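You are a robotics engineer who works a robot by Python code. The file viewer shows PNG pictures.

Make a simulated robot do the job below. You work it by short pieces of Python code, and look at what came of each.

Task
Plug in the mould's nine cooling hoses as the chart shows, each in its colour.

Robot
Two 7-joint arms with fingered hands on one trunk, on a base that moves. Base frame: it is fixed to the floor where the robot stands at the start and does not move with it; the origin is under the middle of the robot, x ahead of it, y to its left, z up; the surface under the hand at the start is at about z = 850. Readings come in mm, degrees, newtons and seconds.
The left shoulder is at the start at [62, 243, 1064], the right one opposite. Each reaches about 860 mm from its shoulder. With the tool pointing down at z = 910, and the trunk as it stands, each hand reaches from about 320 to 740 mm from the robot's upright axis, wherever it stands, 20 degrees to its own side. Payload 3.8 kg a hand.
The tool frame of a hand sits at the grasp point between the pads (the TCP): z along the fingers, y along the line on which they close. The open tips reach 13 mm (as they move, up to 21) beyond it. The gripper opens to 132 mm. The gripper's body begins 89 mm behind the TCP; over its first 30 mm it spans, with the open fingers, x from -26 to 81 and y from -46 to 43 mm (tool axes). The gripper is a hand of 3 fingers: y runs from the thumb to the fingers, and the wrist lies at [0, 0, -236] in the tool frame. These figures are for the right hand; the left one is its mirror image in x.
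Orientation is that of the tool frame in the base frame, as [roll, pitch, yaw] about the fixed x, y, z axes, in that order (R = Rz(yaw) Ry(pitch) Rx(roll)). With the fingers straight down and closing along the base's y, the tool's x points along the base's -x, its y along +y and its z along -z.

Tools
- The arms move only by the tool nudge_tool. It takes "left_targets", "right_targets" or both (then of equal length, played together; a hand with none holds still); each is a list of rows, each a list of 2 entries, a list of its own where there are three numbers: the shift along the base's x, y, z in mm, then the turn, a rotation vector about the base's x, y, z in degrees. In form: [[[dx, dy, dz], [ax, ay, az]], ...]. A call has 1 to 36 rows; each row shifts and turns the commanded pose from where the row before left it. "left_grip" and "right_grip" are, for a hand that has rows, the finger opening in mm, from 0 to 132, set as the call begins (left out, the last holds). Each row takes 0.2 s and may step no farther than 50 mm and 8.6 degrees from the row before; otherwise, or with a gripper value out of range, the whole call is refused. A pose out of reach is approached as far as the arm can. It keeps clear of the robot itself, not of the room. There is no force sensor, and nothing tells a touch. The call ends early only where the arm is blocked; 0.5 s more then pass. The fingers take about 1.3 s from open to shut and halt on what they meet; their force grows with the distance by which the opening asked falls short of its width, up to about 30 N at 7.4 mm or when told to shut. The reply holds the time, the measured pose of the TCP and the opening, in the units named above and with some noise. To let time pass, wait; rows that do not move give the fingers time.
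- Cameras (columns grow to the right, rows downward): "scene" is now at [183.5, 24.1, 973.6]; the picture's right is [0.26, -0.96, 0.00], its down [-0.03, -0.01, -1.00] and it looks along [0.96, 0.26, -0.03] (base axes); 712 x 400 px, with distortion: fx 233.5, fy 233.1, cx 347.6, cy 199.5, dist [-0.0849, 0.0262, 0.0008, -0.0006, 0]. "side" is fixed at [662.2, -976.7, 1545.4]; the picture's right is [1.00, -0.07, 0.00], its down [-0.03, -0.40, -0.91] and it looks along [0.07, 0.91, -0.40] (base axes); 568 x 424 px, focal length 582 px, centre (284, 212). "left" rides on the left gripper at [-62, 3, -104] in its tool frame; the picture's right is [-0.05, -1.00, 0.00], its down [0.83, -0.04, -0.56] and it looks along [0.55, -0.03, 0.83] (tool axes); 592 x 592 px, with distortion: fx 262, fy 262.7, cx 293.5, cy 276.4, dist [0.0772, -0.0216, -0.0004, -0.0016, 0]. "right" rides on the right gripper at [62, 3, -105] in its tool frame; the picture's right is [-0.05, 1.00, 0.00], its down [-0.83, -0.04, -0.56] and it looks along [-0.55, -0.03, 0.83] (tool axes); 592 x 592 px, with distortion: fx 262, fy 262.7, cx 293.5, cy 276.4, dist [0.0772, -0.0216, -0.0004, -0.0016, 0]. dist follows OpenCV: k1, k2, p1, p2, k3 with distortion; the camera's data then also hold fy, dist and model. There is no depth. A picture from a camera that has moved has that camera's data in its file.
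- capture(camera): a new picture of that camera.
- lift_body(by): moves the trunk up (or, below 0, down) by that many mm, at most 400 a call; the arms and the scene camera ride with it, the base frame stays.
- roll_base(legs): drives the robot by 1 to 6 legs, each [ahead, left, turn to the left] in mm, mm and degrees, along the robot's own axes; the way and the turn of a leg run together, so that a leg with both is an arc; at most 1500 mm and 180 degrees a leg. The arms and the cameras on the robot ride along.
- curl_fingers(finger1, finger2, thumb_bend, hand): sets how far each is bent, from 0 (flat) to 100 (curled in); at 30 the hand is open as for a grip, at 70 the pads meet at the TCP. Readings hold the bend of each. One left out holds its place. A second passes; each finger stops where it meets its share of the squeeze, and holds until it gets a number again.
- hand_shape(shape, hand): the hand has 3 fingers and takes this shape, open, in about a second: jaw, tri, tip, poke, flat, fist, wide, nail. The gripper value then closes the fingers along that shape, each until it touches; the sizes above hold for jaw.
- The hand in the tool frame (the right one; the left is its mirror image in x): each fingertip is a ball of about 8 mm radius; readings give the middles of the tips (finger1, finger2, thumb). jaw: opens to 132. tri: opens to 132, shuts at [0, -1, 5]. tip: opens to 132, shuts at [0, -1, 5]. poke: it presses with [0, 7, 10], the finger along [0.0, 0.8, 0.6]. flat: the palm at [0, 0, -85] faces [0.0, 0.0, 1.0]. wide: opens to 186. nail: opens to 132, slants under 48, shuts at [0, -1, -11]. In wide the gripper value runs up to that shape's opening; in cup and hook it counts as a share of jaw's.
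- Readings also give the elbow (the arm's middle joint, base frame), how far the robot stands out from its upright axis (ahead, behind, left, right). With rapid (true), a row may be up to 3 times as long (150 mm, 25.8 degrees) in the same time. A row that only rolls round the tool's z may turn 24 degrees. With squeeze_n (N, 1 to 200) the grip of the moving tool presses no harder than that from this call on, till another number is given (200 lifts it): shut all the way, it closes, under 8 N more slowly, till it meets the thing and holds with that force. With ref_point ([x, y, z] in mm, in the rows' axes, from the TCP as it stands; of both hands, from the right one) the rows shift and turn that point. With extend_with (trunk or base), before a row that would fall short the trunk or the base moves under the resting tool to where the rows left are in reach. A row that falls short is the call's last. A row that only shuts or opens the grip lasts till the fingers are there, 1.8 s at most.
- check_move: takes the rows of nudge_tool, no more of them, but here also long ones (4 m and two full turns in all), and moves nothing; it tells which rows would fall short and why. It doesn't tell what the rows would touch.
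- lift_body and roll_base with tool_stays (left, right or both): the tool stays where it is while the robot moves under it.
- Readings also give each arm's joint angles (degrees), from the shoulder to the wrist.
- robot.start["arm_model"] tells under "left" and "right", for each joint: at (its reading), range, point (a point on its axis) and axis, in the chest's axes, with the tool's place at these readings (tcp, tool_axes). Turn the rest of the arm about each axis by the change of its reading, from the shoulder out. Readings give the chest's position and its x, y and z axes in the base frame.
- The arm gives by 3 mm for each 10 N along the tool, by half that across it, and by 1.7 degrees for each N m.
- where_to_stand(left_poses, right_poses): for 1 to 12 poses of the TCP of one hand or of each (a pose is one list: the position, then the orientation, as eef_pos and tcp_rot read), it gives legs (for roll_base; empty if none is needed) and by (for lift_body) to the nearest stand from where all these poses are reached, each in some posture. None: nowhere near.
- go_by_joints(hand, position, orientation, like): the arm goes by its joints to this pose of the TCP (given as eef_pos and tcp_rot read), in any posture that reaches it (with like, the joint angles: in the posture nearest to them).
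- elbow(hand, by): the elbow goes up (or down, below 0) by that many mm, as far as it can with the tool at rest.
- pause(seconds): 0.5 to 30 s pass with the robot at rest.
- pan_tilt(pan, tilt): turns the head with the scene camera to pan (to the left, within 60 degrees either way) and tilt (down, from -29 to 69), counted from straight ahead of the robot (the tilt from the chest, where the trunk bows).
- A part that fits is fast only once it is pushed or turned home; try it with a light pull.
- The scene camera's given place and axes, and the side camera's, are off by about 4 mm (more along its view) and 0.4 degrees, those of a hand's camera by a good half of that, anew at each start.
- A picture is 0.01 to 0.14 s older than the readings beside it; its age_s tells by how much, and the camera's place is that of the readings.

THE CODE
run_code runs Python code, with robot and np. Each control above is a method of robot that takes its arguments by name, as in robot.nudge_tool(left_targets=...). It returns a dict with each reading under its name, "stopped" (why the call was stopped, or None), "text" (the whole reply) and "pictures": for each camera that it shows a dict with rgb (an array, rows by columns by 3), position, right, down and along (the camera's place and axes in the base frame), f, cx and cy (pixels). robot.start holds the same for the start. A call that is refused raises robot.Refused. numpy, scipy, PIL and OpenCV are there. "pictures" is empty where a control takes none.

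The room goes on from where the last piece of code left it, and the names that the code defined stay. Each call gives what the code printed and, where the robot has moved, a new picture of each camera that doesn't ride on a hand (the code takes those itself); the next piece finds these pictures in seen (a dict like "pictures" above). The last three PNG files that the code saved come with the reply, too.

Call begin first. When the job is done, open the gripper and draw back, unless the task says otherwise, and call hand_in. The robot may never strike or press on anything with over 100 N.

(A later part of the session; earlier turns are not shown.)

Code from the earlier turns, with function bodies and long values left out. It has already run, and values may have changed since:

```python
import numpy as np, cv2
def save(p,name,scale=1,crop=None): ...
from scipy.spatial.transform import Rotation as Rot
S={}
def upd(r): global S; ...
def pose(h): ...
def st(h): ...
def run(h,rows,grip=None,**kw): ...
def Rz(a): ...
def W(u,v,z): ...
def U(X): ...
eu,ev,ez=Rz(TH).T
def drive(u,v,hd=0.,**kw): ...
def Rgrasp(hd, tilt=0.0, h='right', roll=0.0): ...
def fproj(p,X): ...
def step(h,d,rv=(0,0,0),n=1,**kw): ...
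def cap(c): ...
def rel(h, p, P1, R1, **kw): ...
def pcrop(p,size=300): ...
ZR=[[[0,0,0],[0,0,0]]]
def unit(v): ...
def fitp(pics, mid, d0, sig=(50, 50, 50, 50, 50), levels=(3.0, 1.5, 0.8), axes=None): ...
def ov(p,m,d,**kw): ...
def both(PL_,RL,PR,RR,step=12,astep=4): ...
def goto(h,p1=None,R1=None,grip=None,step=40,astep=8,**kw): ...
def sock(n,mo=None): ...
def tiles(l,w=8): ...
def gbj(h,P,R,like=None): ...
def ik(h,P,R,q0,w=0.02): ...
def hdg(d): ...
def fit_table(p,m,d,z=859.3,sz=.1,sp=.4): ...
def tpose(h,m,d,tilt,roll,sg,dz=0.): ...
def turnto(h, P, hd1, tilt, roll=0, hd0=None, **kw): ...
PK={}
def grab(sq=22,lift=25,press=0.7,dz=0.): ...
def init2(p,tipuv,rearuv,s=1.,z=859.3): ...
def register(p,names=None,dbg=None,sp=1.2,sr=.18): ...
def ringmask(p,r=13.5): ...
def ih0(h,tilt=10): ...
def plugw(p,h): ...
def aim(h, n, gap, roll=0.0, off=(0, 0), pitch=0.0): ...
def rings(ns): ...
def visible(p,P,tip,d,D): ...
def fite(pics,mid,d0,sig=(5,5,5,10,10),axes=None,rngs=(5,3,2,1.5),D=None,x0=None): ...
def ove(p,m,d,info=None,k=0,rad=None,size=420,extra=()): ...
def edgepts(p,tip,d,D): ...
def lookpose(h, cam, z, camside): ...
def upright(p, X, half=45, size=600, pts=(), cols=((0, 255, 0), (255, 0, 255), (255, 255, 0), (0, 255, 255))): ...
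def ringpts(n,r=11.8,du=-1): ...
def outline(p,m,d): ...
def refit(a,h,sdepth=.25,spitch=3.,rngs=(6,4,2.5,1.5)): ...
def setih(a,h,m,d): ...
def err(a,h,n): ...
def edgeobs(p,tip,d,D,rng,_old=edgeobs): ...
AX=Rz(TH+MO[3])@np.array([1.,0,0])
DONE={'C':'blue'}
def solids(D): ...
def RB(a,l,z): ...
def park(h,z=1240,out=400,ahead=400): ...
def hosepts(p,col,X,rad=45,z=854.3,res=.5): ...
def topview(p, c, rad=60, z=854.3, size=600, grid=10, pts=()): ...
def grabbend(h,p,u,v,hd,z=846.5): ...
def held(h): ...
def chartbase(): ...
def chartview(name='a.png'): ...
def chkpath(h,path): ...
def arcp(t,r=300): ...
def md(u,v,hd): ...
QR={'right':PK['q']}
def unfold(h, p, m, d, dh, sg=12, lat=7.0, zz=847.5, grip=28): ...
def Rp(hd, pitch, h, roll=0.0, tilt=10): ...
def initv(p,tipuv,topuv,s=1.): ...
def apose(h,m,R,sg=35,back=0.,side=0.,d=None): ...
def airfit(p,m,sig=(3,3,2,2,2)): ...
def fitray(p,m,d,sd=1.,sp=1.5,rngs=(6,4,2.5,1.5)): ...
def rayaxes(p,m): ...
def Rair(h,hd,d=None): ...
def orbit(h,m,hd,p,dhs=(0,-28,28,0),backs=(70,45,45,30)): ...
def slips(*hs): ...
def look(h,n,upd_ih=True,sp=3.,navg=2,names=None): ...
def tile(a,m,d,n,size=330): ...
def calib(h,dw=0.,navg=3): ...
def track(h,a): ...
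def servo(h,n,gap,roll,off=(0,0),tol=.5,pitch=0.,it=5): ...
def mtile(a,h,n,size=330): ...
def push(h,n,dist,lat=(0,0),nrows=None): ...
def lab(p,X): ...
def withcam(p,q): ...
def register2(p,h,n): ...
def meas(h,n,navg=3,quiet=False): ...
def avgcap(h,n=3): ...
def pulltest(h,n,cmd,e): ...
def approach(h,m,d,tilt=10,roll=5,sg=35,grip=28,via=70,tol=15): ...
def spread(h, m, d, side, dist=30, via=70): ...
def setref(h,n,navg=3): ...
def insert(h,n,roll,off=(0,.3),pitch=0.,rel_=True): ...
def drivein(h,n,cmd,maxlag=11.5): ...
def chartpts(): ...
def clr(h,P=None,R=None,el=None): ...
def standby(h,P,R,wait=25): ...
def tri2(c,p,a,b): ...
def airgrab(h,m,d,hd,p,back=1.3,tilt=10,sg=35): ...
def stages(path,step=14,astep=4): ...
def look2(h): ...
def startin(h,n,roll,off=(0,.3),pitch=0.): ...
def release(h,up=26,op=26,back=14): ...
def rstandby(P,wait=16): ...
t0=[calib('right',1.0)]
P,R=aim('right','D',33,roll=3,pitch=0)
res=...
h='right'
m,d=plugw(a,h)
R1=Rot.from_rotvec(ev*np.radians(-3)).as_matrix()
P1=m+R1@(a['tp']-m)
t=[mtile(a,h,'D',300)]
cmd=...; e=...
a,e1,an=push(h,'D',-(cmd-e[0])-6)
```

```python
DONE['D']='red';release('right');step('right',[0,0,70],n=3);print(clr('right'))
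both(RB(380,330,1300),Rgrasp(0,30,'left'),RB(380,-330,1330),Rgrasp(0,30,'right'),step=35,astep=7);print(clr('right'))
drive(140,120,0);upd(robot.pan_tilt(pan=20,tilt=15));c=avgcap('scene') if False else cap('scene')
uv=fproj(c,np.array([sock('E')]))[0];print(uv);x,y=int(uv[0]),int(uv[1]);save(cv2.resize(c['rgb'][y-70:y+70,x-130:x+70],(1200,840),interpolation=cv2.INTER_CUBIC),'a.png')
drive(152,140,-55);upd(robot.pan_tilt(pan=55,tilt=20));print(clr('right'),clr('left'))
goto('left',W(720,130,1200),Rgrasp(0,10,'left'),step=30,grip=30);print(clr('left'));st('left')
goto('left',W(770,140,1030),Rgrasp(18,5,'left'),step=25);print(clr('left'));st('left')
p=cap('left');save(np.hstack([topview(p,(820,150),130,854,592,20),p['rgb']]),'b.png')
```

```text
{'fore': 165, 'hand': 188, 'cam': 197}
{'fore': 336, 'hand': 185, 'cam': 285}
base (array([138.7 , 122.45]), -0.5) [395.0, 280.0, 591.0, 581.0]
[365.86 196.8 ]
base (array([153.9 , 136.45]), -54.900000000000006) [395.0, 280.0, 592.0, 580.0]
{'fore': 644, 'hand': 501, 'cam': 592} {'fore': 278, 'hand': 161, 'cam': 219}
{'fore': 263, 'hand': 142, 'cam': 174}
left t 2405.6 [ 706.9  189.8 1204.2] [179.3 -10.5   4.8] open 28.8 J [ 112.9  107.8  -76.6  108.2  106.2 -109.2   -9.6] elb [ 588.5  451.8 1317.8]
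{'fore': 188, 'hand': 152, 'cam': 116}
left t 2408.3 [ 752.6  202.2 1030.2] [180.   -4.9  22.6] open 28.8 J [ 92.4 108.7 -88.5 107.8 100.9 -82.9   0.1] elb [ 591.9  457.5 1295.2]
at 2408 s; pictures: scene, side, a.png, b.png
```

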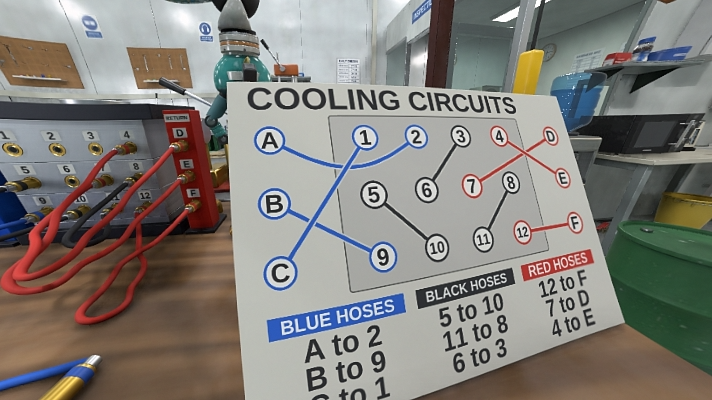

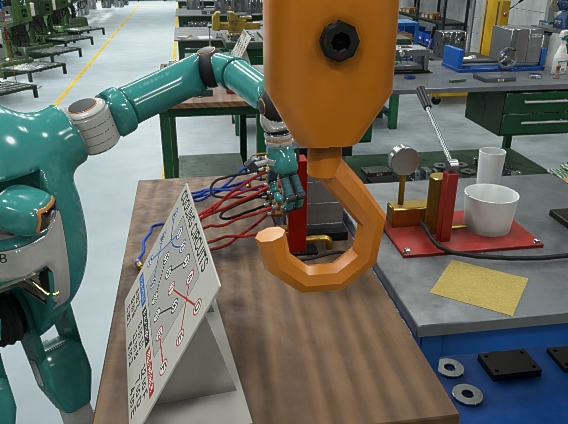

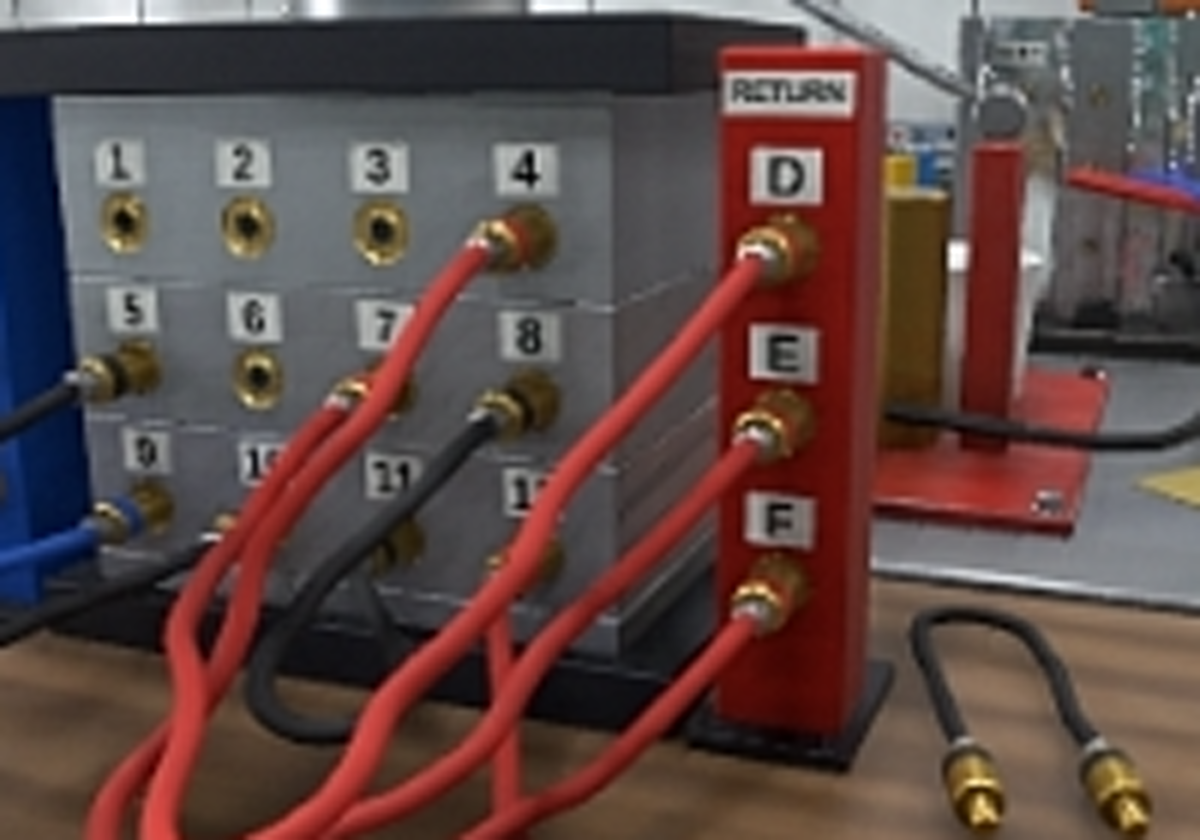

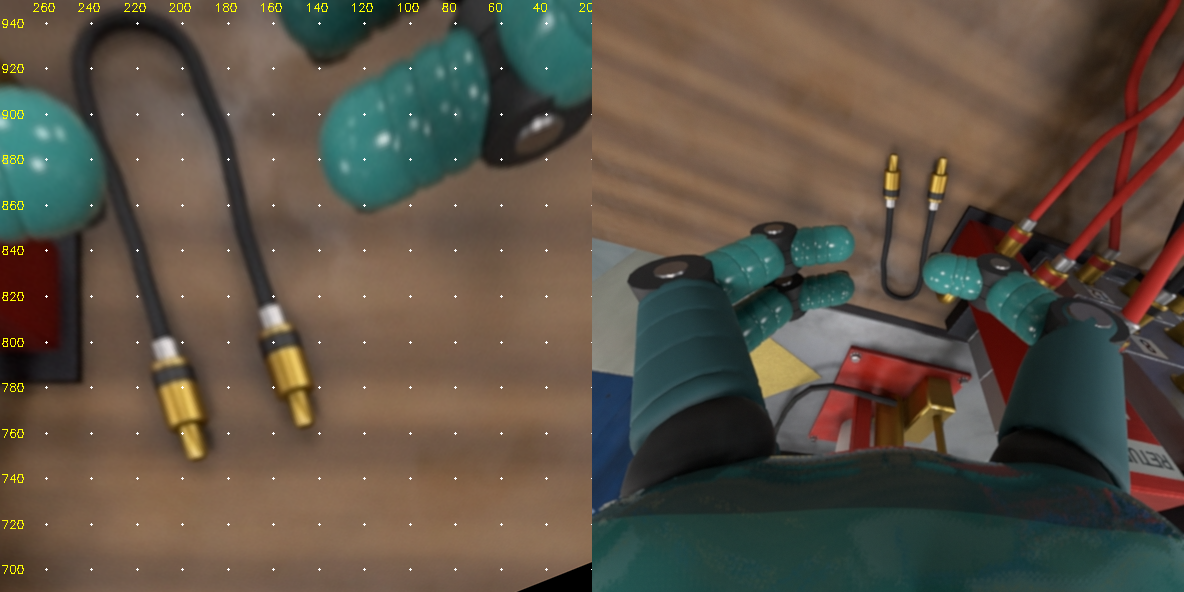

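```python
def turnplug(h,m,d,m1,dh,rev=False,via=70,sq=6):
    o=180 if rev else 0;R=Rgrasp(hdg(d)+o,0,h);m0=m
    goto(h,m+[0,0,via],R,grip=25);p=cap(h);m,d,e=fit_table(p,m,d);print('hi',U(m).round(1),round(hdg(d),1),round(e,2));t=[ov(p,m,d,size=330)]
    if e>.62 or np.linalg.norm(m-m0)>15: print('BAD fit, stay');return t
    R=Rgrasp(hdg(d)+o,0,h);P=m-2*d;P[2]=885;rel(h,p,P,R,step=20);step(h,[0,0,-17.5],n=3);t.append(pcrop(cap(h),330))
    run(h,ZR,grip=0,squeeze_n=sq);upd(robot.pause(seconds=1.5));print(S[h+'_opening']);t.append(pcrop(cap(h),330))
    P,R=pose(h);D=m1-m;D[2]=1.;goto(h,P+D,Rz(dh)@R,step=7,astep=4);t.append(pcrop(cap(h),330))
    run(h,ZR,grip=27);upd(robot.pause(seconds=.5));t.append(pcrop(cap(h),330));step(h,[0,0,60],n=4);return t
goto('left',W(750,90,1000),None,step=25);upd(robot.hand_shape(shape='jaw',hand='left'));run('left',ZR,grip=25)
t=turnplug('left',*md(790,155,-164),W(765,85,859.3),45,rev=True);print(clr('left'))
p=cap('left');t.append(topview(p,(810,140),130,854,330,20));save(tiles(t,3),'a.png')
```

```text
hi [789.7 153.1 859.2] -162.3 0.28
11.4
{'fore': 152, 'hand': 129, 'cam': 138}
at 2426 s; pictures: scene, side, a.png
```

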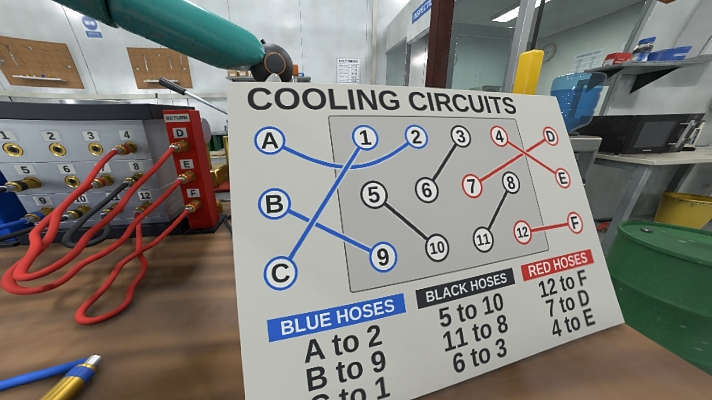

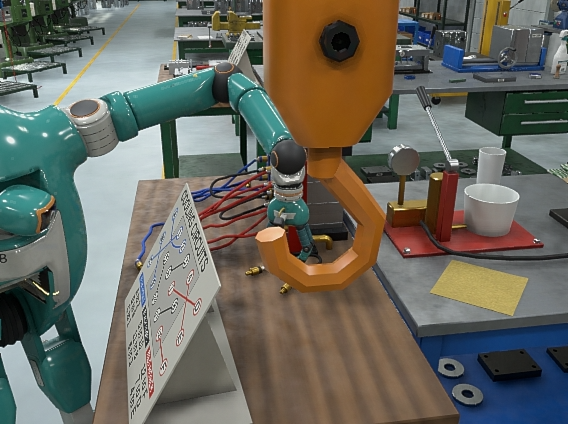

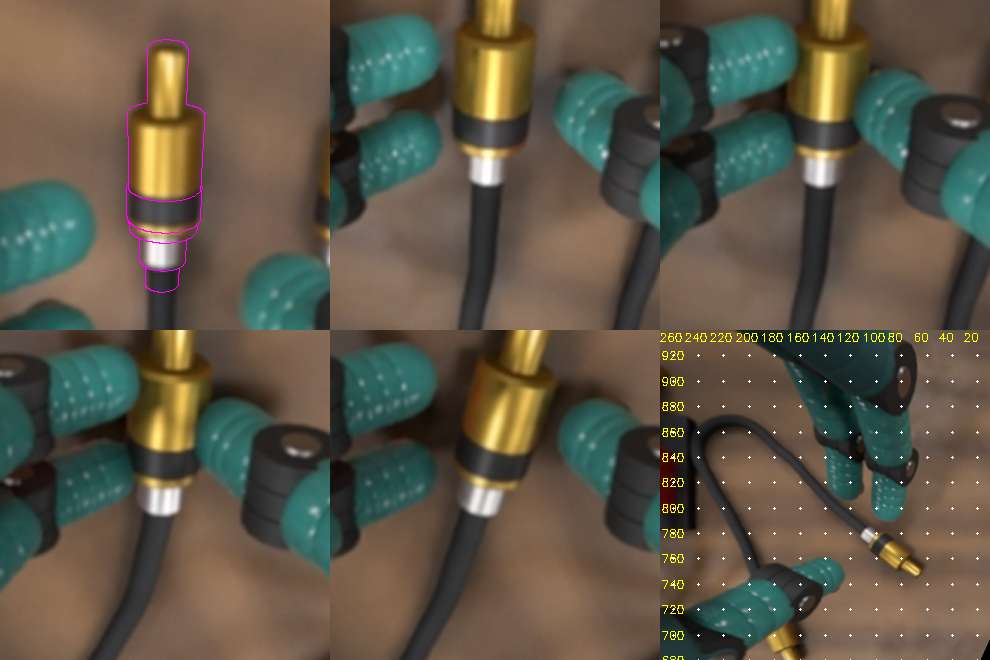

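```python
goto('left',W(750,70,1010),Rgrasp(-20,0,'left'),step=25);upd(robot.hand_shape(shape='nail',hand='left'));run('left',ZR,grip=40)
goto('left',W(760,75,990),Rgrasp(-128,8,'left'),step=25);st('left')
t=approach('left',*md(764,85,-130),16,5,35);print(clr('left'));st('left');save(tiles(t,2),'a.png')
```

```text
left t 2436.5 [752.3 138.5 989.4] [-179.1   -7.9 -123.5] open 40.8 J [  85.6  100.7  -87.3   99.5  110.7  -72.7 -149.9] elb [ 619.9  419.6 1278.5]
hi [765.   87.8 859.2] -128.7 0.24
lo [766.5  88.8 859.2] -128.5 0.35
{'fore': 181, 'hand': 130, 'cam': 247}
left t 2439.3 [756.5 153.7 874.2] [ 174.7  -15.9 -122.7] open 28.5 J [  70.1   93.2  -90.    87.1  122.7  -61.7 -166.9] elb [ 637.1  400.2 1235.3]
at 2439 s; pictures: scene, side, a.png
```

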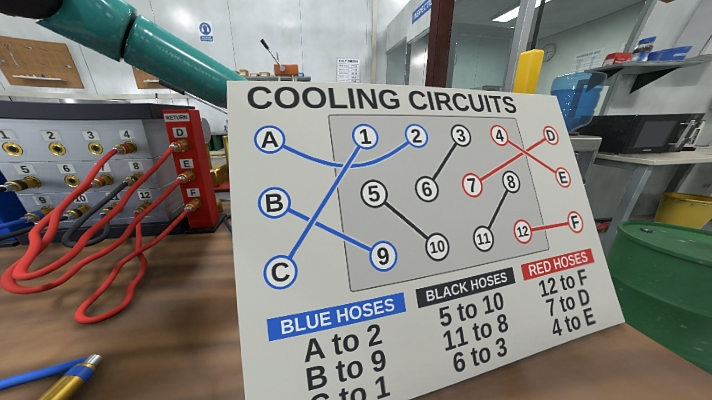

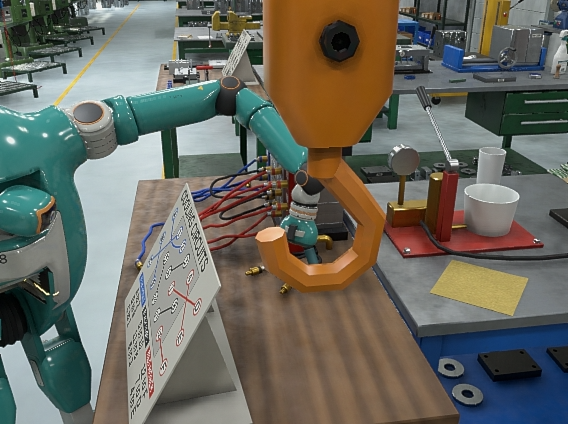

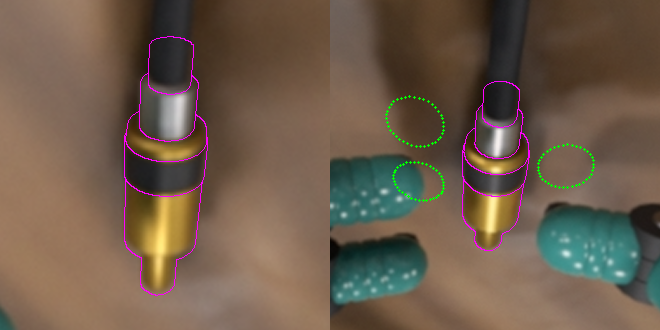

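```python
t=grab(sq=23,lift=25);QR['left']=PK['q'];ih0('left',16);upd(robot.pause(seconds=.5));slips('left');t.append(calib('left',1.5))
if 9<S['left_opening']<11.6:
    path=[(W(760,80,960),Rp(-117,10,'left',-5)),(W(740,75,1060),Rp(-88,35,'left',-5)),(W(740,100,1170),Rp(-68,60,'left',-5)),(W(740,130,1320),Rp(-60,72,'left',-5))]
    print(chkpath('left',path)[:30])
    for P,R in path:
        goto('left',P,R,step=12,astep=3);slips('left');print(clr('left'),S['left_joint angles'])
        if S['left_opening']<7.5: break
    t.append(pcrop(cap('left'),330))
save(tiles(t,5),'a.png')
```

```text
at [765.6   89.16 859.12] -129.0 0.3 z 852.9 853.8
z 851.4 10.6 [[-12.2, 11.4, -11.4], [11.8, 12.3, -11.5], [-0.3, -15.9, -12.1]]
9.4 [[-11.3, 10.1, -11.8], [11.8, 12.3, -11.5], [-0.3, -15.9, -12.1]]
   left slip [-0. -0.] 1.0 9.4
calib left mid [ 5.  -2.  -7.5] pitch 14.6 yaw -3.5 0.23 0.42 {'t': 9, 'n': 4, 'sh': 12, 'b': 2, 'r0': 6, 'r1': 7}
every row is in reach
left fin
   left slip [-0.3  0. ] 0.97 9.3
{'fore': 199, 'hand': 135, 'cam': 245} [76.2, 101.1, -86.5, 92.7, 126.0, -66.0, -154.1]
   left slip [-0.6 -0.7] 0.83 8.9
{'fore': 211, 'hand': 127, 'cam': 185} [80.8, 123.1, -90.5, 111.4, 147.4, -42.0, -145.7]
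   left slip [-0.6 -0.5] 0.81 8.9
{'fore': 215, 'hand': 132, 'cam': 154} [102.0, 145.1, -101.5, 127.8, 146.2, -23.2, -136.9]
!! SHORT left 118.2 11.0 [91.5, 146.9, -91.5, 128.3, 162.1, -20.7, -146.9]
   left slip [-0.8 -0.6] 0.82 8.9
{'fore': 230, 'hand': 146, 'cam': 161} [91.5, 146.9, -91.5, 128.3, 162.1, -20.7, -146.9]
at 2459 s; pictures: scene, side, a.png
```

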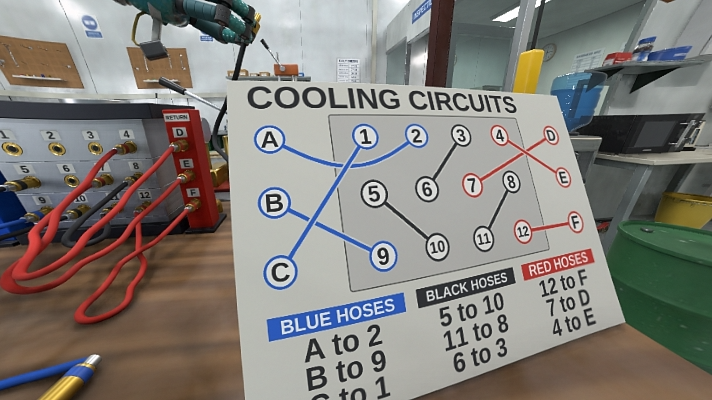

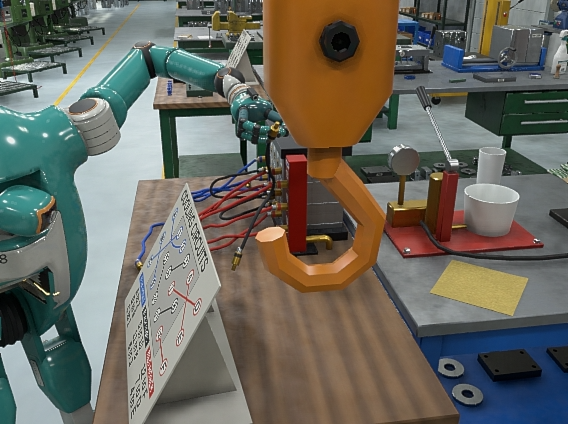

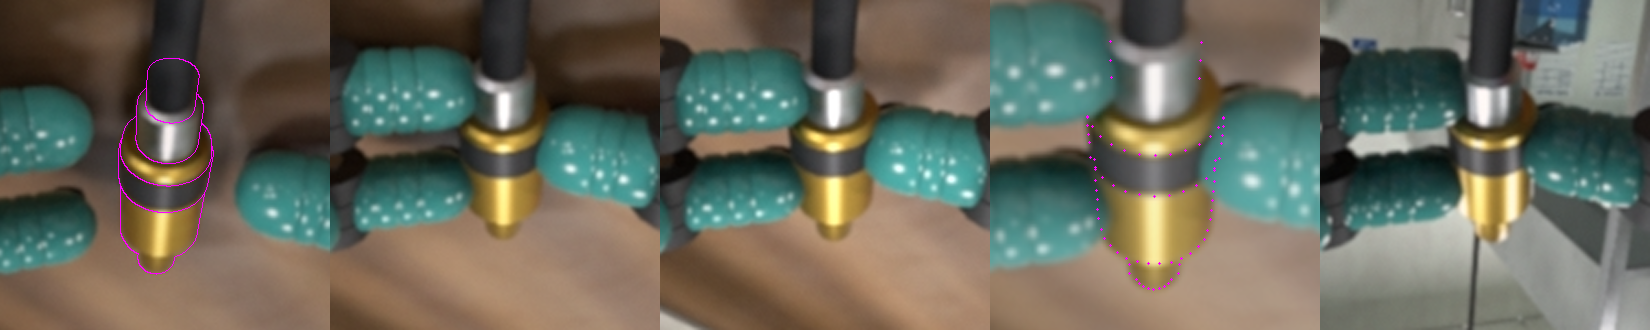

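```python
print(S['stopped'],S['text'][:200]);st('left')
drive(150,150,-30,tool_stays='left');st('left');slips('left')
path=[(W(735,140,1330),Rp(-60,72,'left',-5)),(W(700,235,1450),Rp(-52,74,'left',-5)),(W(630,400,1460),Rp(-40,75,'left',-5))]
print(chkpath('left',path)[:130])
for P,R in path:
    goto('left',P,R,step=10,astep=3);slips('left');print(S['left_joint angles'])
    if np.linalg.norm(pose('left')[0]-P)>8: break
```

```text
None time_s: 2458.7
left_eef_pos: [727.5, 168.5, 1203.8]
left_tcp_rot: [172.4, -73.0, -58.9]
left_opening: 8.9
left_shape: nail
left_bend: [73.0, 73.0, 56.0]
left_fingertips: [[-12.3, 11.8, -11.3], [12.2, 
left t 2458.7 [ 727.5  168.5 1203.8] [172.4 -73.  -58.9] open 8.9 J [  91.5  146.9  -91.5  128.3  162.1  -20.7 -146.9] elb [ 422.7  584.1 1292.2]
base (array([144.67, 151.15]), -30.3) [556.0, 280.0, 614.0, 582.0]
left t 2467.1 [ 727.5  165.3 1206.2] [173.7 -72.9 -60. ] open 8.9 J [  87.6  101.5  -77.   114.2  140.1  -15.6 -124.1] elb [ 454.8  608.6 1290.1]
   left slip [-0.9 -0.5] 0.82 8.9
every row is in reach
left fingertips at the last pose, as now bent (base frame): [[576.0, 451.0, 1456.0], [579.0, 449.0, 1480.0],
!! SHORT left 10.0 0.6 [94.5, 109.7, -68.8, 115.3, 129.0, -18.0, -103.4]
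   left slip [-1.8 -0. ] 0.78 8.9
[94.5, 109.7, -68.8, 115.3, 129.0, -18.0, -103.4]
at 2470 s; pictures: scene, side
```

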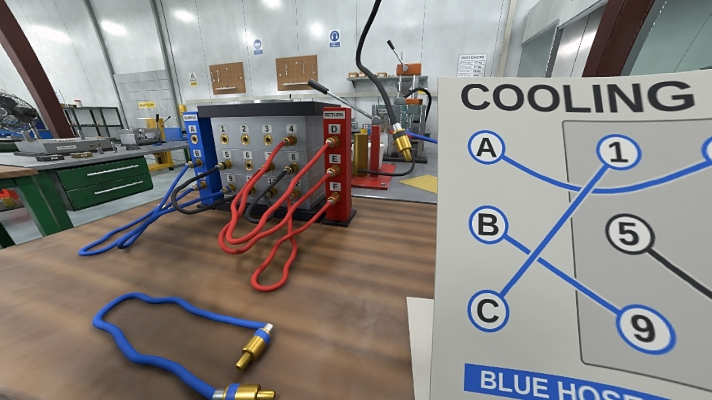

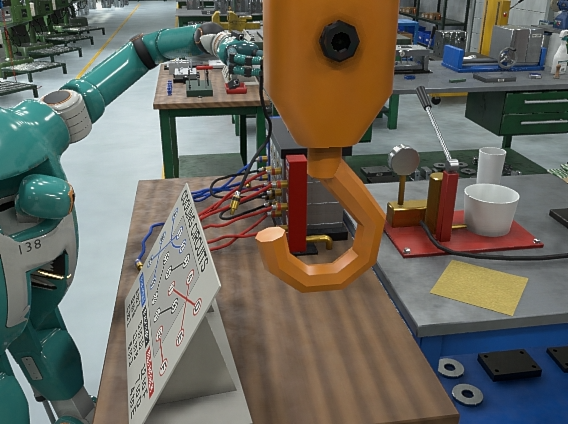

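```python
print(S['stopped']);st('left')
for P,R in path[1:]:
    goto('left',P,R,step=10,astep=3);slips('left');print(S['left_joint angles'])
drive(148,340,0,tool_stays='left');st('left');print(clr('right'))
goto('left',W(600,620,1455),Rp(-30,75,'left',-5),step=10,astep=3)
drive(142,592,0,tool_stays='left');goto('left',W(620,630,1455),Rp(-30,75,'left',-5),step=5);st('left');slips('left')
upd(robot.pan_tilt(pan=8,tilt=2));upd(robot.pause(seconds=4))
```

```text
None
left t 2470.3 [ 716.9  204.9 1337.5] [171.6 -82.3 -51.5] open 8.9 J [  94.5  109.7  -68.8  115.3  129.   -18.  -103.4] elb [ 411.1  630.5 1308.4]
   left slip [-2.4  0.1] 0.8 8.9
[104.9, 119.3, -60.1, 110.8, 125.5, -36.4, -90.5]
   left slip [-2.1  0.2] 0.84 8.9
[118.1, 142.6, -61.7, 113.2, 130.0, -53.0, -94.2]
base (array([151.25, 343.46]), -0.20000000000000018) [502.0, 280.0, 536.0, 581.0]
left t 2487.5 [ 594.5  454.4 1460. ] [170.1 -84.9 -29.8] open 8.7 J [133.5  81.8 -85.  112.4  86.9 -25.3 -45.6] elb [ 239.8  832.5 1392.4]
{'fore': 347, 'hand': 189, 'cam': 291}
!! SHORT left 12.2 1.0 [124.9, 111.0, -76.8, 112.7, 121.9, -34.2, -86.7]
base (array([144.33, 594.87]), -0.5) [470.0, 280.0, 505.0, 581.0]
!! SHORT left 12.7 0.9 [133.4, 75.6, -78.7, 116.3, 65.1, -41.3, -20.6]
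left t 2499.5 [ 558.7  676.7 1465. ] [169.2 -85.7 -19.6] open 8.7 J [133.4  75.6 -78.7 116.3  65.1 -41.3 -20.6] elb [ 233.5 1061.8 1403.9]
   left slip [-1.8  0.5] 0.84 8.7
at 2505 s; pictures: scene, side
```

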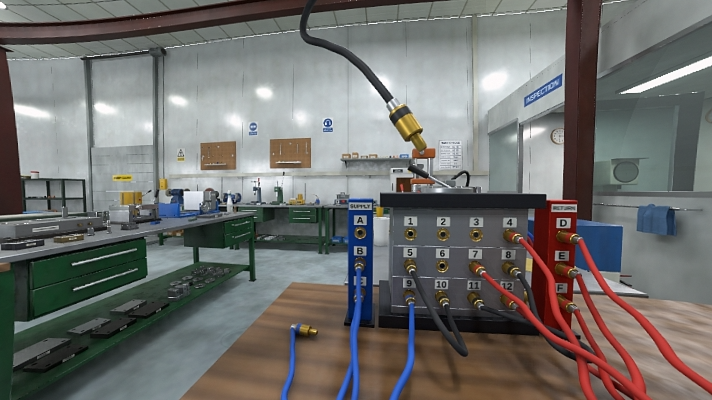

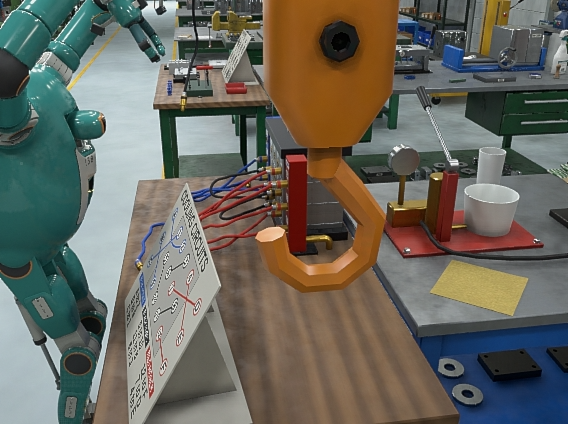

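```python
goto('left',W(665,665,1440),Rp(-30,75,'left',-5),step=5);st('left')
goto('right',W(540,420,1280),Rp(-60,-35,'right'),step=30,grip=40);print(clr('right'))
goto('right',W(555,480,1215),Rp(-100,-62,'right'),step=25);print(clr('right'));st('right');upd(robot.pause(seconds=15));c,p=look2('right');slips('left')
```

```text
left t 2508.1 [ 608.3  716.9 1439.9] [164.9 -84.8 -14.9] open 8.7 J [126.9  77.7 -80.7 111.8  65.5 -33.7 -27.4] elb [ 239.3 1071.6 1386.5]
!! SHORT right 8.3 0.6 [123.7, 70.0, -79.5, 80.6, 142.7, -105.2, 20.9]
{'fore': 273, 'hand': 297, 'cam': 412}
{'fore': 222, 'hand': 247, 'cam': 361}
right t 2512.5 [ 515.2  523.9 1215.7] [178.8 -52.6  85.9] open 38.3 J [107.7  87.6 -80.5 112.2 145.9 -51.5  47.1] elb [ 294.7  117.4 1324. ]
   left slip [-2.1  0.8] 0.83 8.7
at 2527 s; pictures: scene, side, b.png
```

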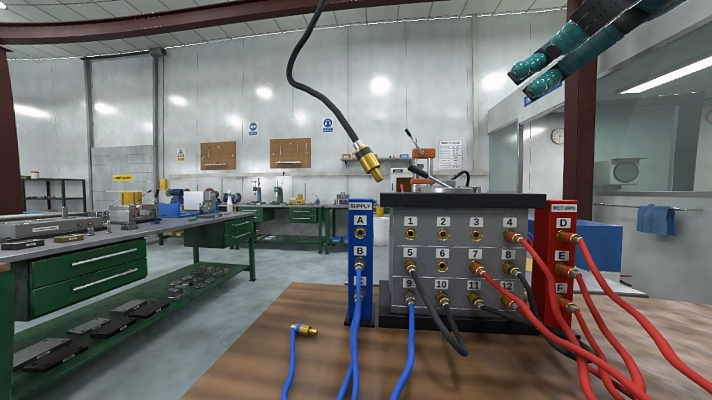

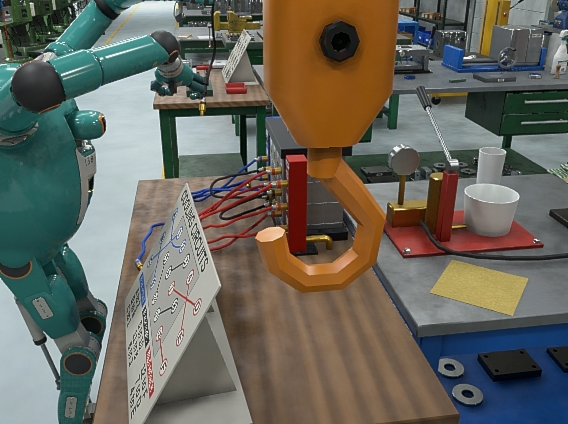

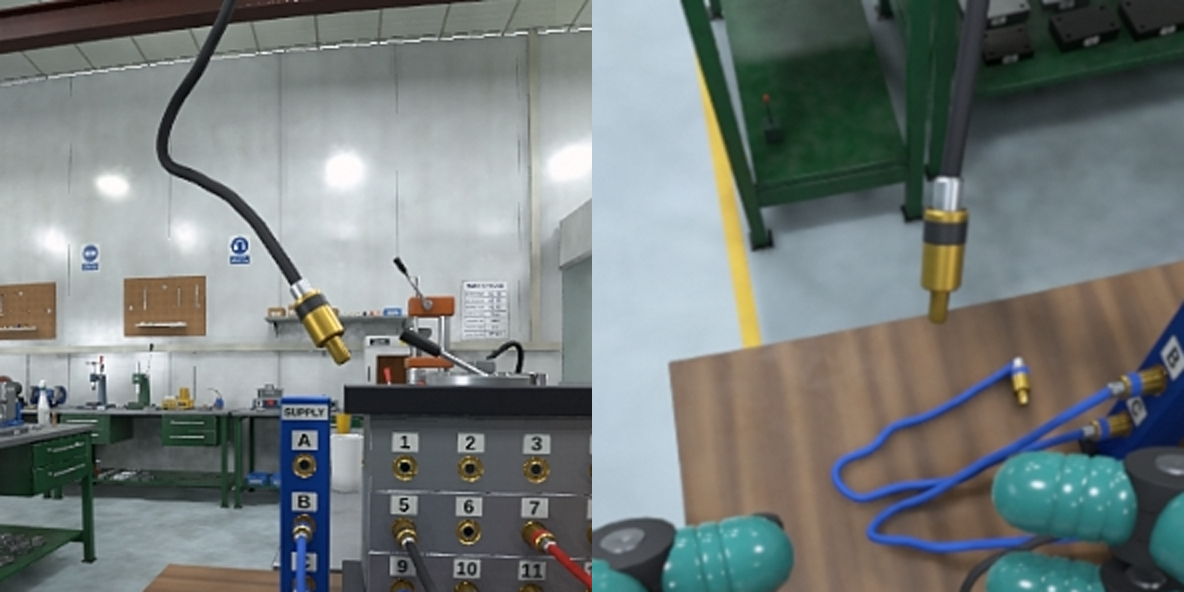

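```python
a_=tri2(c,p,(345,361),(938,321));b_=tri2(c,p,(300,284),(948,179));d=unit(a_-b_);m=a_-30*d;print(np.linalg.norm(a_-b_),U(d))
def orbit2(h,m,d,hd,p,dhs=(0,-28,25,0),backs=(70,45,45,30),sa=5):
    pics=[];t=[];ob=[]
    for dh,back in zip(dhs,backs):
        R=Rot.from_rotvec(-d*np.radians(dh)).as_matrix()@Rair(h,hd,d);rel(h,p,apose(h,m,R,back=back,d=d),R,step=20,astep=6,grip=40);p=avgcap(h)
        m1,d1,e=fitp([p],m,d,sig=(10,10,.3,sa,sa),axes=rayaxes(p,m));m2,d2,i=fite([p],m1,d1,sig=(3,3,.3,sa,sa),axes=rayaxes(p,m));t.append(ove(p,m2,d2,size=300))
        ok=e<.7 and np.linalg.norm(m2-m)<14 and i['n']>40;print(dh,back,U(m2).round(1),U(d2).round(3),round(e,2),i['rms'],i['n'],ok)
        if not ok: return None,None,p,t
        pics.append(p);ob.append((p['position'],unit(m2-p['position'])))
        A=sum(np.eye(3)-np.outer(w,w) for o,w in ob)+np.eye(3)*.004;b=sum((np.eye(3)-np.outer(w,w))@o for o,w in ob)+m2*.004;m=np.linalg.solve(A,b);d=unit(d+d2)
    print('rays',U(m).round(1));m,d,i=fite(pics,m,d,sig=(5,5,5,6,6),rngs=(4,3,2,1.5));print('all',U(m).round(1),U(d).round(3),i['rms'],i['n'])
    t+=[ove(a,m,d,size=300) for a in pics];return m,d,p,t
m,d,p,t=orbit2('right',m,d,-105,p);print(clr('right'));st('right');slips('left')
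save(tiles(t,4),'a.png')
```

```text
tri [ 605.7  606.9 1128.1] [0.7, 0.7]
tri [ 611.9  632.5 1172.6] [1.3, 1.3]
51.69546420281981 [-0.12 -0.49 -0.86]
0 70 [ 607.9  620.6 1152.2] [-0.15 -0.5  -0.86] 0.39 0.5 78 True
-28 45 [ 607.2  621.8 1150.9] [-0.14 -0.5  -0.85] 0.4 0.43 81 True
25 45 [ 607.3  621.8 1148.4] [-0.14 -0.52 -0.84] 0.51 0.44 80 True
0 30 [ 608.3  621.3 1148.8] [-0.15 -0.52 -0.84] 0.38 0.4 81 True
rays [ 608.   621.5 1149.7]
all [ 607.9  621.6 1149.9] [-0.15 -0.52 -0.84] 0.6 320
{'fore': 194, 'hand': 324, 'cam': 462}
right t 2538.3 [ 554.6  654.6 1161.5] [-179.9  -48.1   79.5] open 38.3 J [105.6  63.3 -78.8 106.3 119.9 -42.7  75.7] elb [ 395.7  210.3 1310.3]
   left slip [-2.1  0.8] 0.83 8.7
at 2538 s; pictures: scene, side, a.png
```

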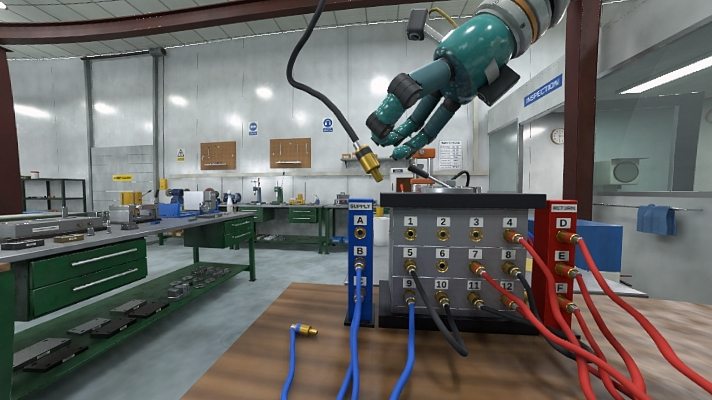

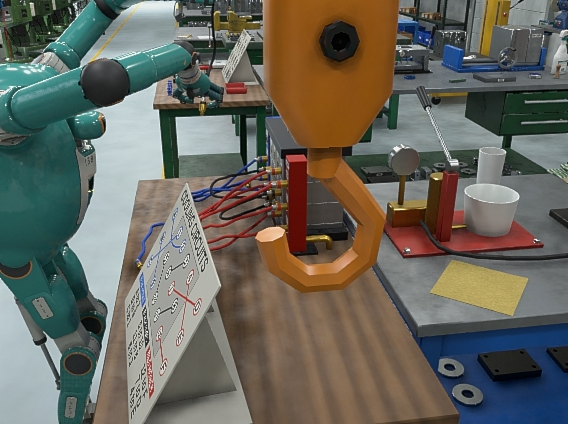

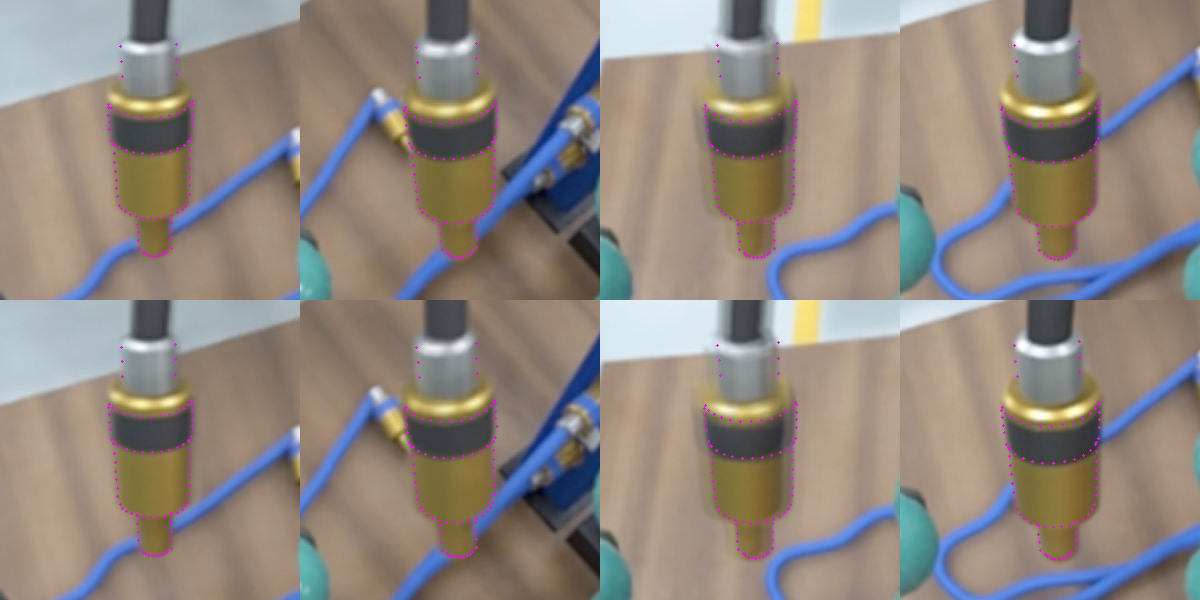

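```python
upd(robot.pause(seconds=15));p=avgcap('right',3)
m,d,p,t=orbit2('right',m,d,-105,p,dhs=(-28,25,0),backs=(45,45,30),sa=3)
if m is not None:
    t=t[3:]+[t[2]]+airgrab('right',m,d,-105,p,back=0.8,tilt=14,sg=35);slips('left')
save(tiles(t,4),'a.png')
```

```text
-28 45 [ 609.2  621.6 1149.6] [-0.15 -0.51 -0.84] 0.39 0.41 81 True
25 45 [ 607.   621.3 1149.2] [-0.15 -0.52 -0.84] 0.43 0.33 82 True
0 30 [ 608.2  622.7 1151.4] [-0.15 -0.51 -0.85] 0.4 0.4 81 True
rays [ 608.   621.2 1151.9]
all [ 607.9  621.1 1152.1] [-0.14 -0.51 -0.85] 0.74 242
pose err [ 2.4  1.5 -0.8]
pose err [ 1.4  0.4 -0.6]
pose err [ 0.4  0.6 -0.4]
seen [-4.2 -1.2 -8.8] [-0.97 -0.01  0.24] 78
6.3 [[12.4, 9.8, -11.0], [-12.9, 10.8, -11.0], [0.0, -15.0, -11.6]]
5.5 [[12.4, 9.8, -11.0], [-12.9, 10.8, -11.0], [0.0, -15.0, -11.6]]
creep [ 0.34 -0.24] 0.9980579738623594 5.1
   left slip [-2.1  0.7] 0.82 8.7
at 2575 s; pictures: scene, side, a.png
```

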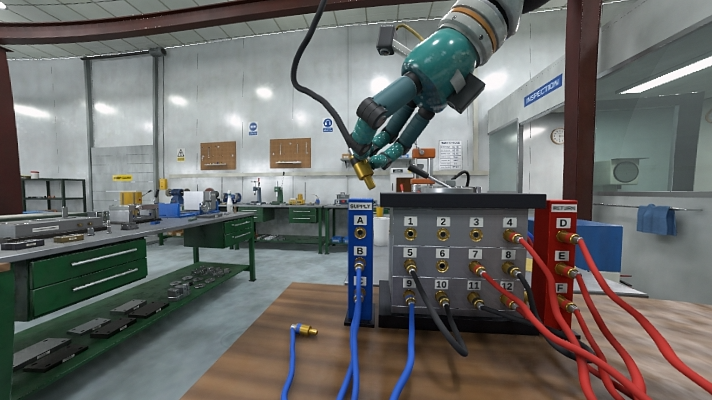

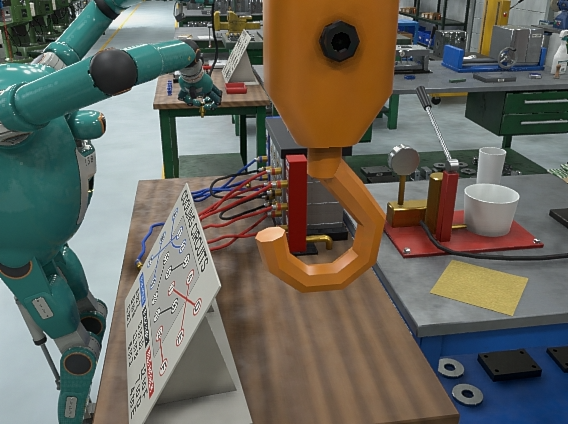

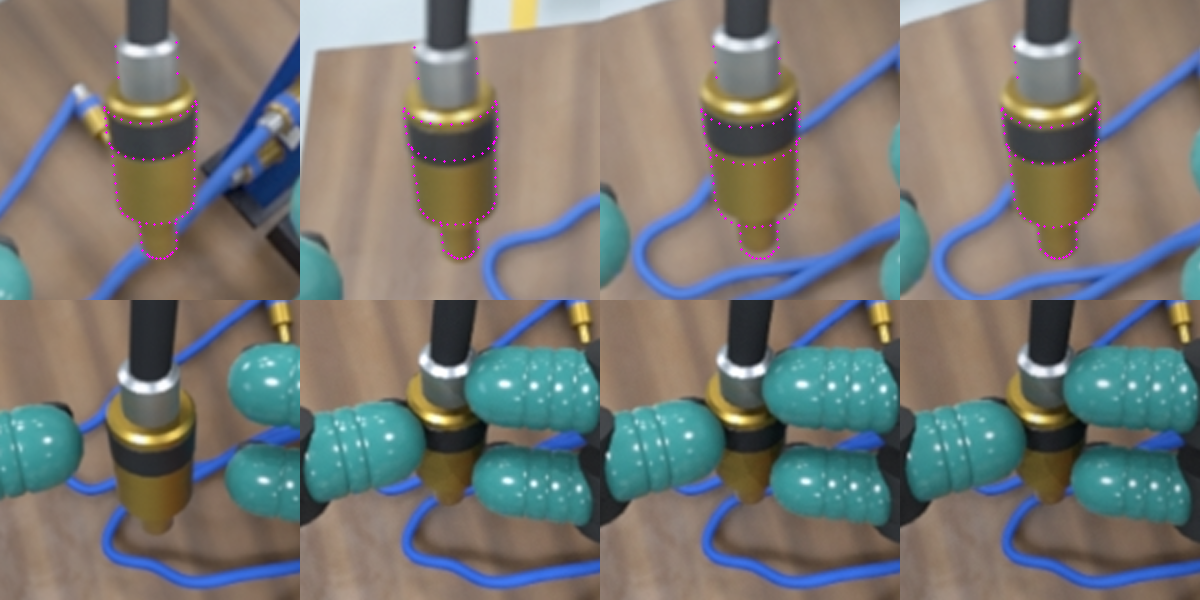

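```python
run('right',ZR,grip=36);P,R=pose('right');goto('right',P-30*R[:,2],R,step=10);upd(robot.pause(seconds=28))
p=avgcap('right',3);m_old=m.copy()
print(S['chest position'],S['left_eef_pos'])
m,d,p,t=orbit2('right',m,d,-105,p,dhs=(0,-30,27,0),backs=(35,35,35,25),sa=3);print(S['chest position'],S['left_eef_pos']);slips('left')
save(tiles(t,4),'a.png')
```

```text
[73.1, 604.7, 1185.7] [607.9, 718.3, 1439.3]
0 35 [ 608.3  621.7 1151.2] [-0.15 -0.49 -0.86] 0.41 0.39 81 True
-30 35 [ 607.6  620.9 1149.8] [-0.17 -0.51 -0.84] 0.36 0.44 78 True
27 35 [ 607.6  621.7 1148.8] [-0.15 -0.52 -0.84] 0.46 0.37 82 True
0 25 [ 608.4  621.8 1149.1] [-0.16 -0.52 -0.84] 0.39 0.41 82 True
rays [ 608.1  621.5 1149.7]
all [ 608.2  621.5 1150. ] [-0.16 -0.51 -0.84] 0.58 323
[73.1, 604.7, 1185.7] [607.4, 716.8, 1439.1]
   left slip [-2.1  0.7] 0.82 8.6
at 2617 s; pictures: scene, side, a.png
```

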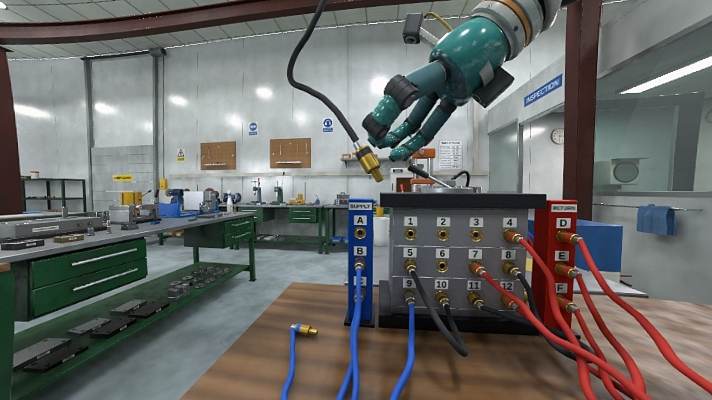

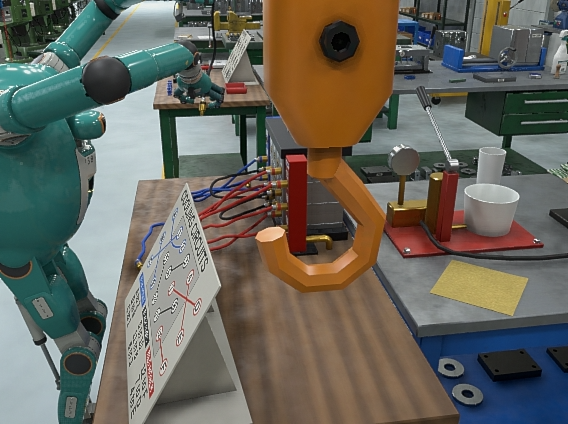

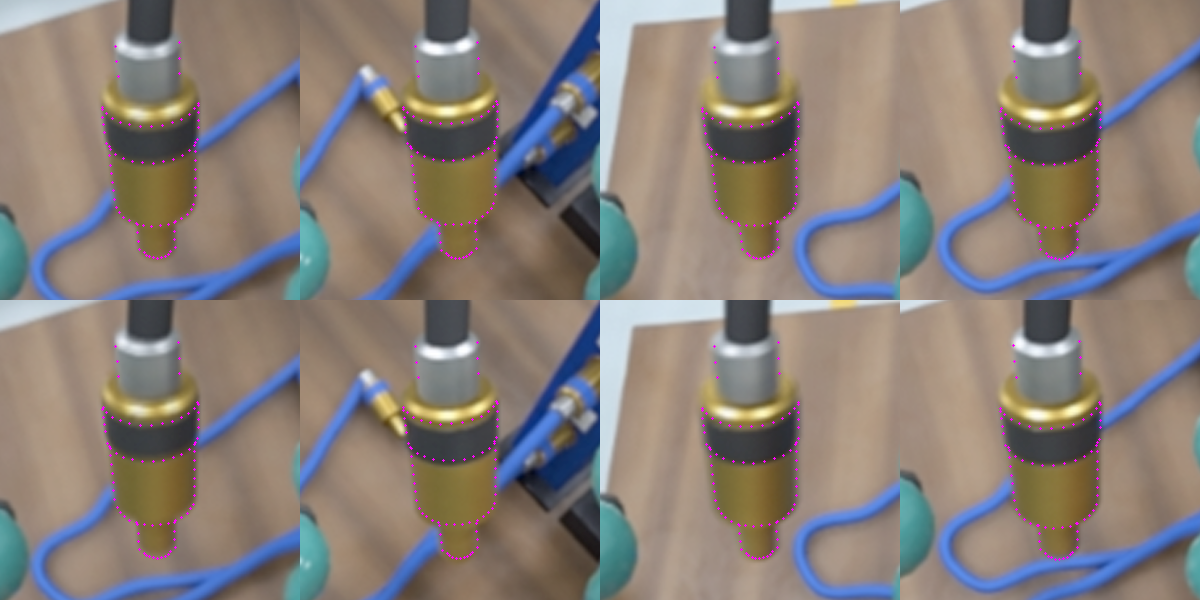

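```python
t=airgrab('right',m,d,-105,p,back=-0.5,tilt=14,sg=35);slips('left')
save(tiles(t,4),'a.png')
```

```text
pose err [1.1 0.5 1.8]
pose err [-0.2  0.1 -0.2]
seen [ -6.2  -1.  -10.7] [-0.97 -0.    0.23] 74
10.8 [[12.0, 12.5, -10.9], [-11.7, 13.2, -10.5], [0.3, -15.7, -11.8]]
10.1 [[11.5, 10.9, -10.5], [-11.2, 12.3, -11.8], [-0.1, -15.3, -12.9]]
creep [-0.   -0.04] 0.9996879034460525 10.1
   left slip [-2.1  0.6] 0.82 8.6
at 2628 s; pictures: scene, side, a.png
```

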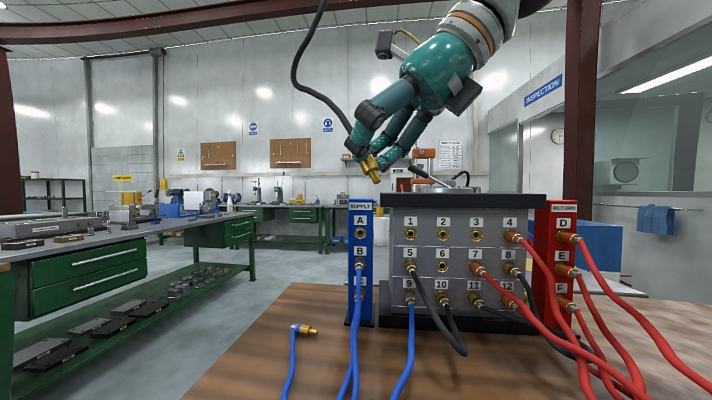

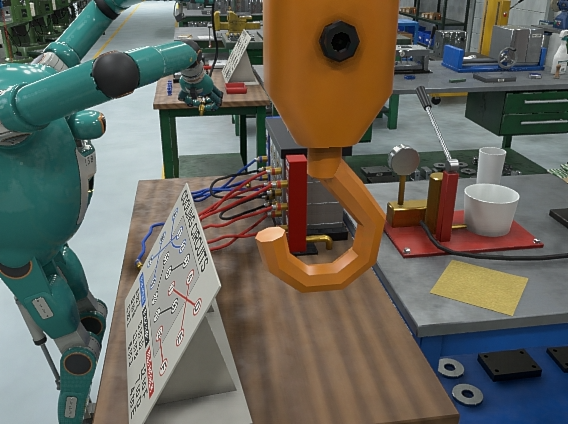

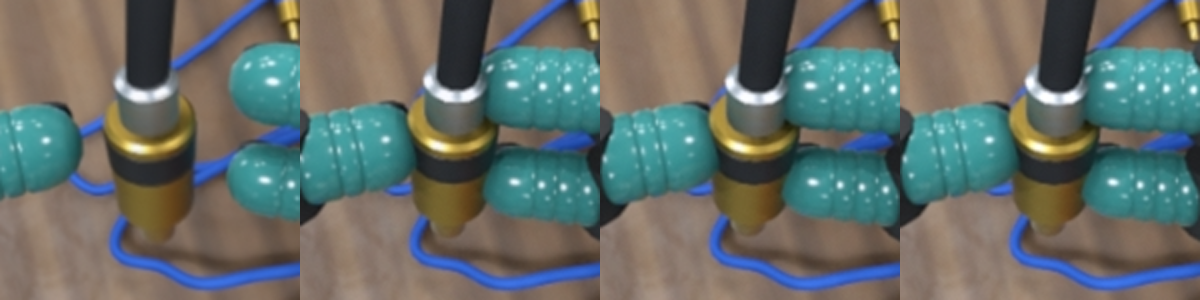

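```python
ok=stages([(W(640,700,1390),Rp(10,62,'left',-5),W(605,560,1190),Rp(-90,-45,'right',0,14)),
 (W(620,720,1310),Rp(40,40,'left',-5),W(605,510,1190),Rp(-75,-22,'right',0,14)),
 (W(615,700,1210),Rp(48,10,'left',-5,13),W(610,480,1180),Rp(-52,0,'right',5,14)),
 (W(650,600,1150),Rp(22,4,'left',-5,13),W(650,420,1160),Rp(-24,3,'right',5,14))]);print(ok,clr('right'))
if ok:
    drive(150,450,0,tool_stays='both');slips();print(clr('right'));upd(robot.pan_tilt(pan=0,tilt=10))
t=[calib('left',1.0),calib('right',1.0)];save(tiles(t,2),'a.png')
save(np.hstack([cap('left')['rgb'],cap('right')['rgb']]),'b.png')
```

```text
left slip [-1.  -0.5] 0.95 8.6   right slip [-0.1 -0.8] 0.95 9.8
   left slip [-0.5 -0.9] 0.83 8.6   right slip [-0.1 -0.5] 0.95 9.8
   left slip [-0.9 -0.3] 0.93 8.6   right slip [-0.2 -0.2] 0.82 9.8
   left slip [-1.3 -0.4] 0.94 8.6   right slip [ 0.4 -0.2] 0.8 9.8
True {'fore': 239, 'hand': 271, 'cam': 339}
base (array([148.77, 447.51]), 0.09999999999999964) [534.0, 280.0, 461.0, 354.0]
   left slip [-1.2 -0.3] 0.94 8.6   right slip [ 0.6 -0.2] 0.82 9.8
{'fore': 220, 'hand': 272, 'cam': 340}
calib left mid [ 5.8 -1.6 -6.7] pitch 12.1 yaw -3.4 0.25 0.47 {'t': 9, 'n': 4, 'sh': 11, 'b': 2, 'r0': 4, 'r1': 6}
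calib right mid [-6.1 -1.2 -8.9] pitch 14.7 yaw -5.9 0.49 0.44 {'t': 9, 'n': 2, 'sh': 12, 'b': 2, 'r0': 6, 'r1': 9}
at 2644 s; pictures: scene, side, a.png, b.png
```

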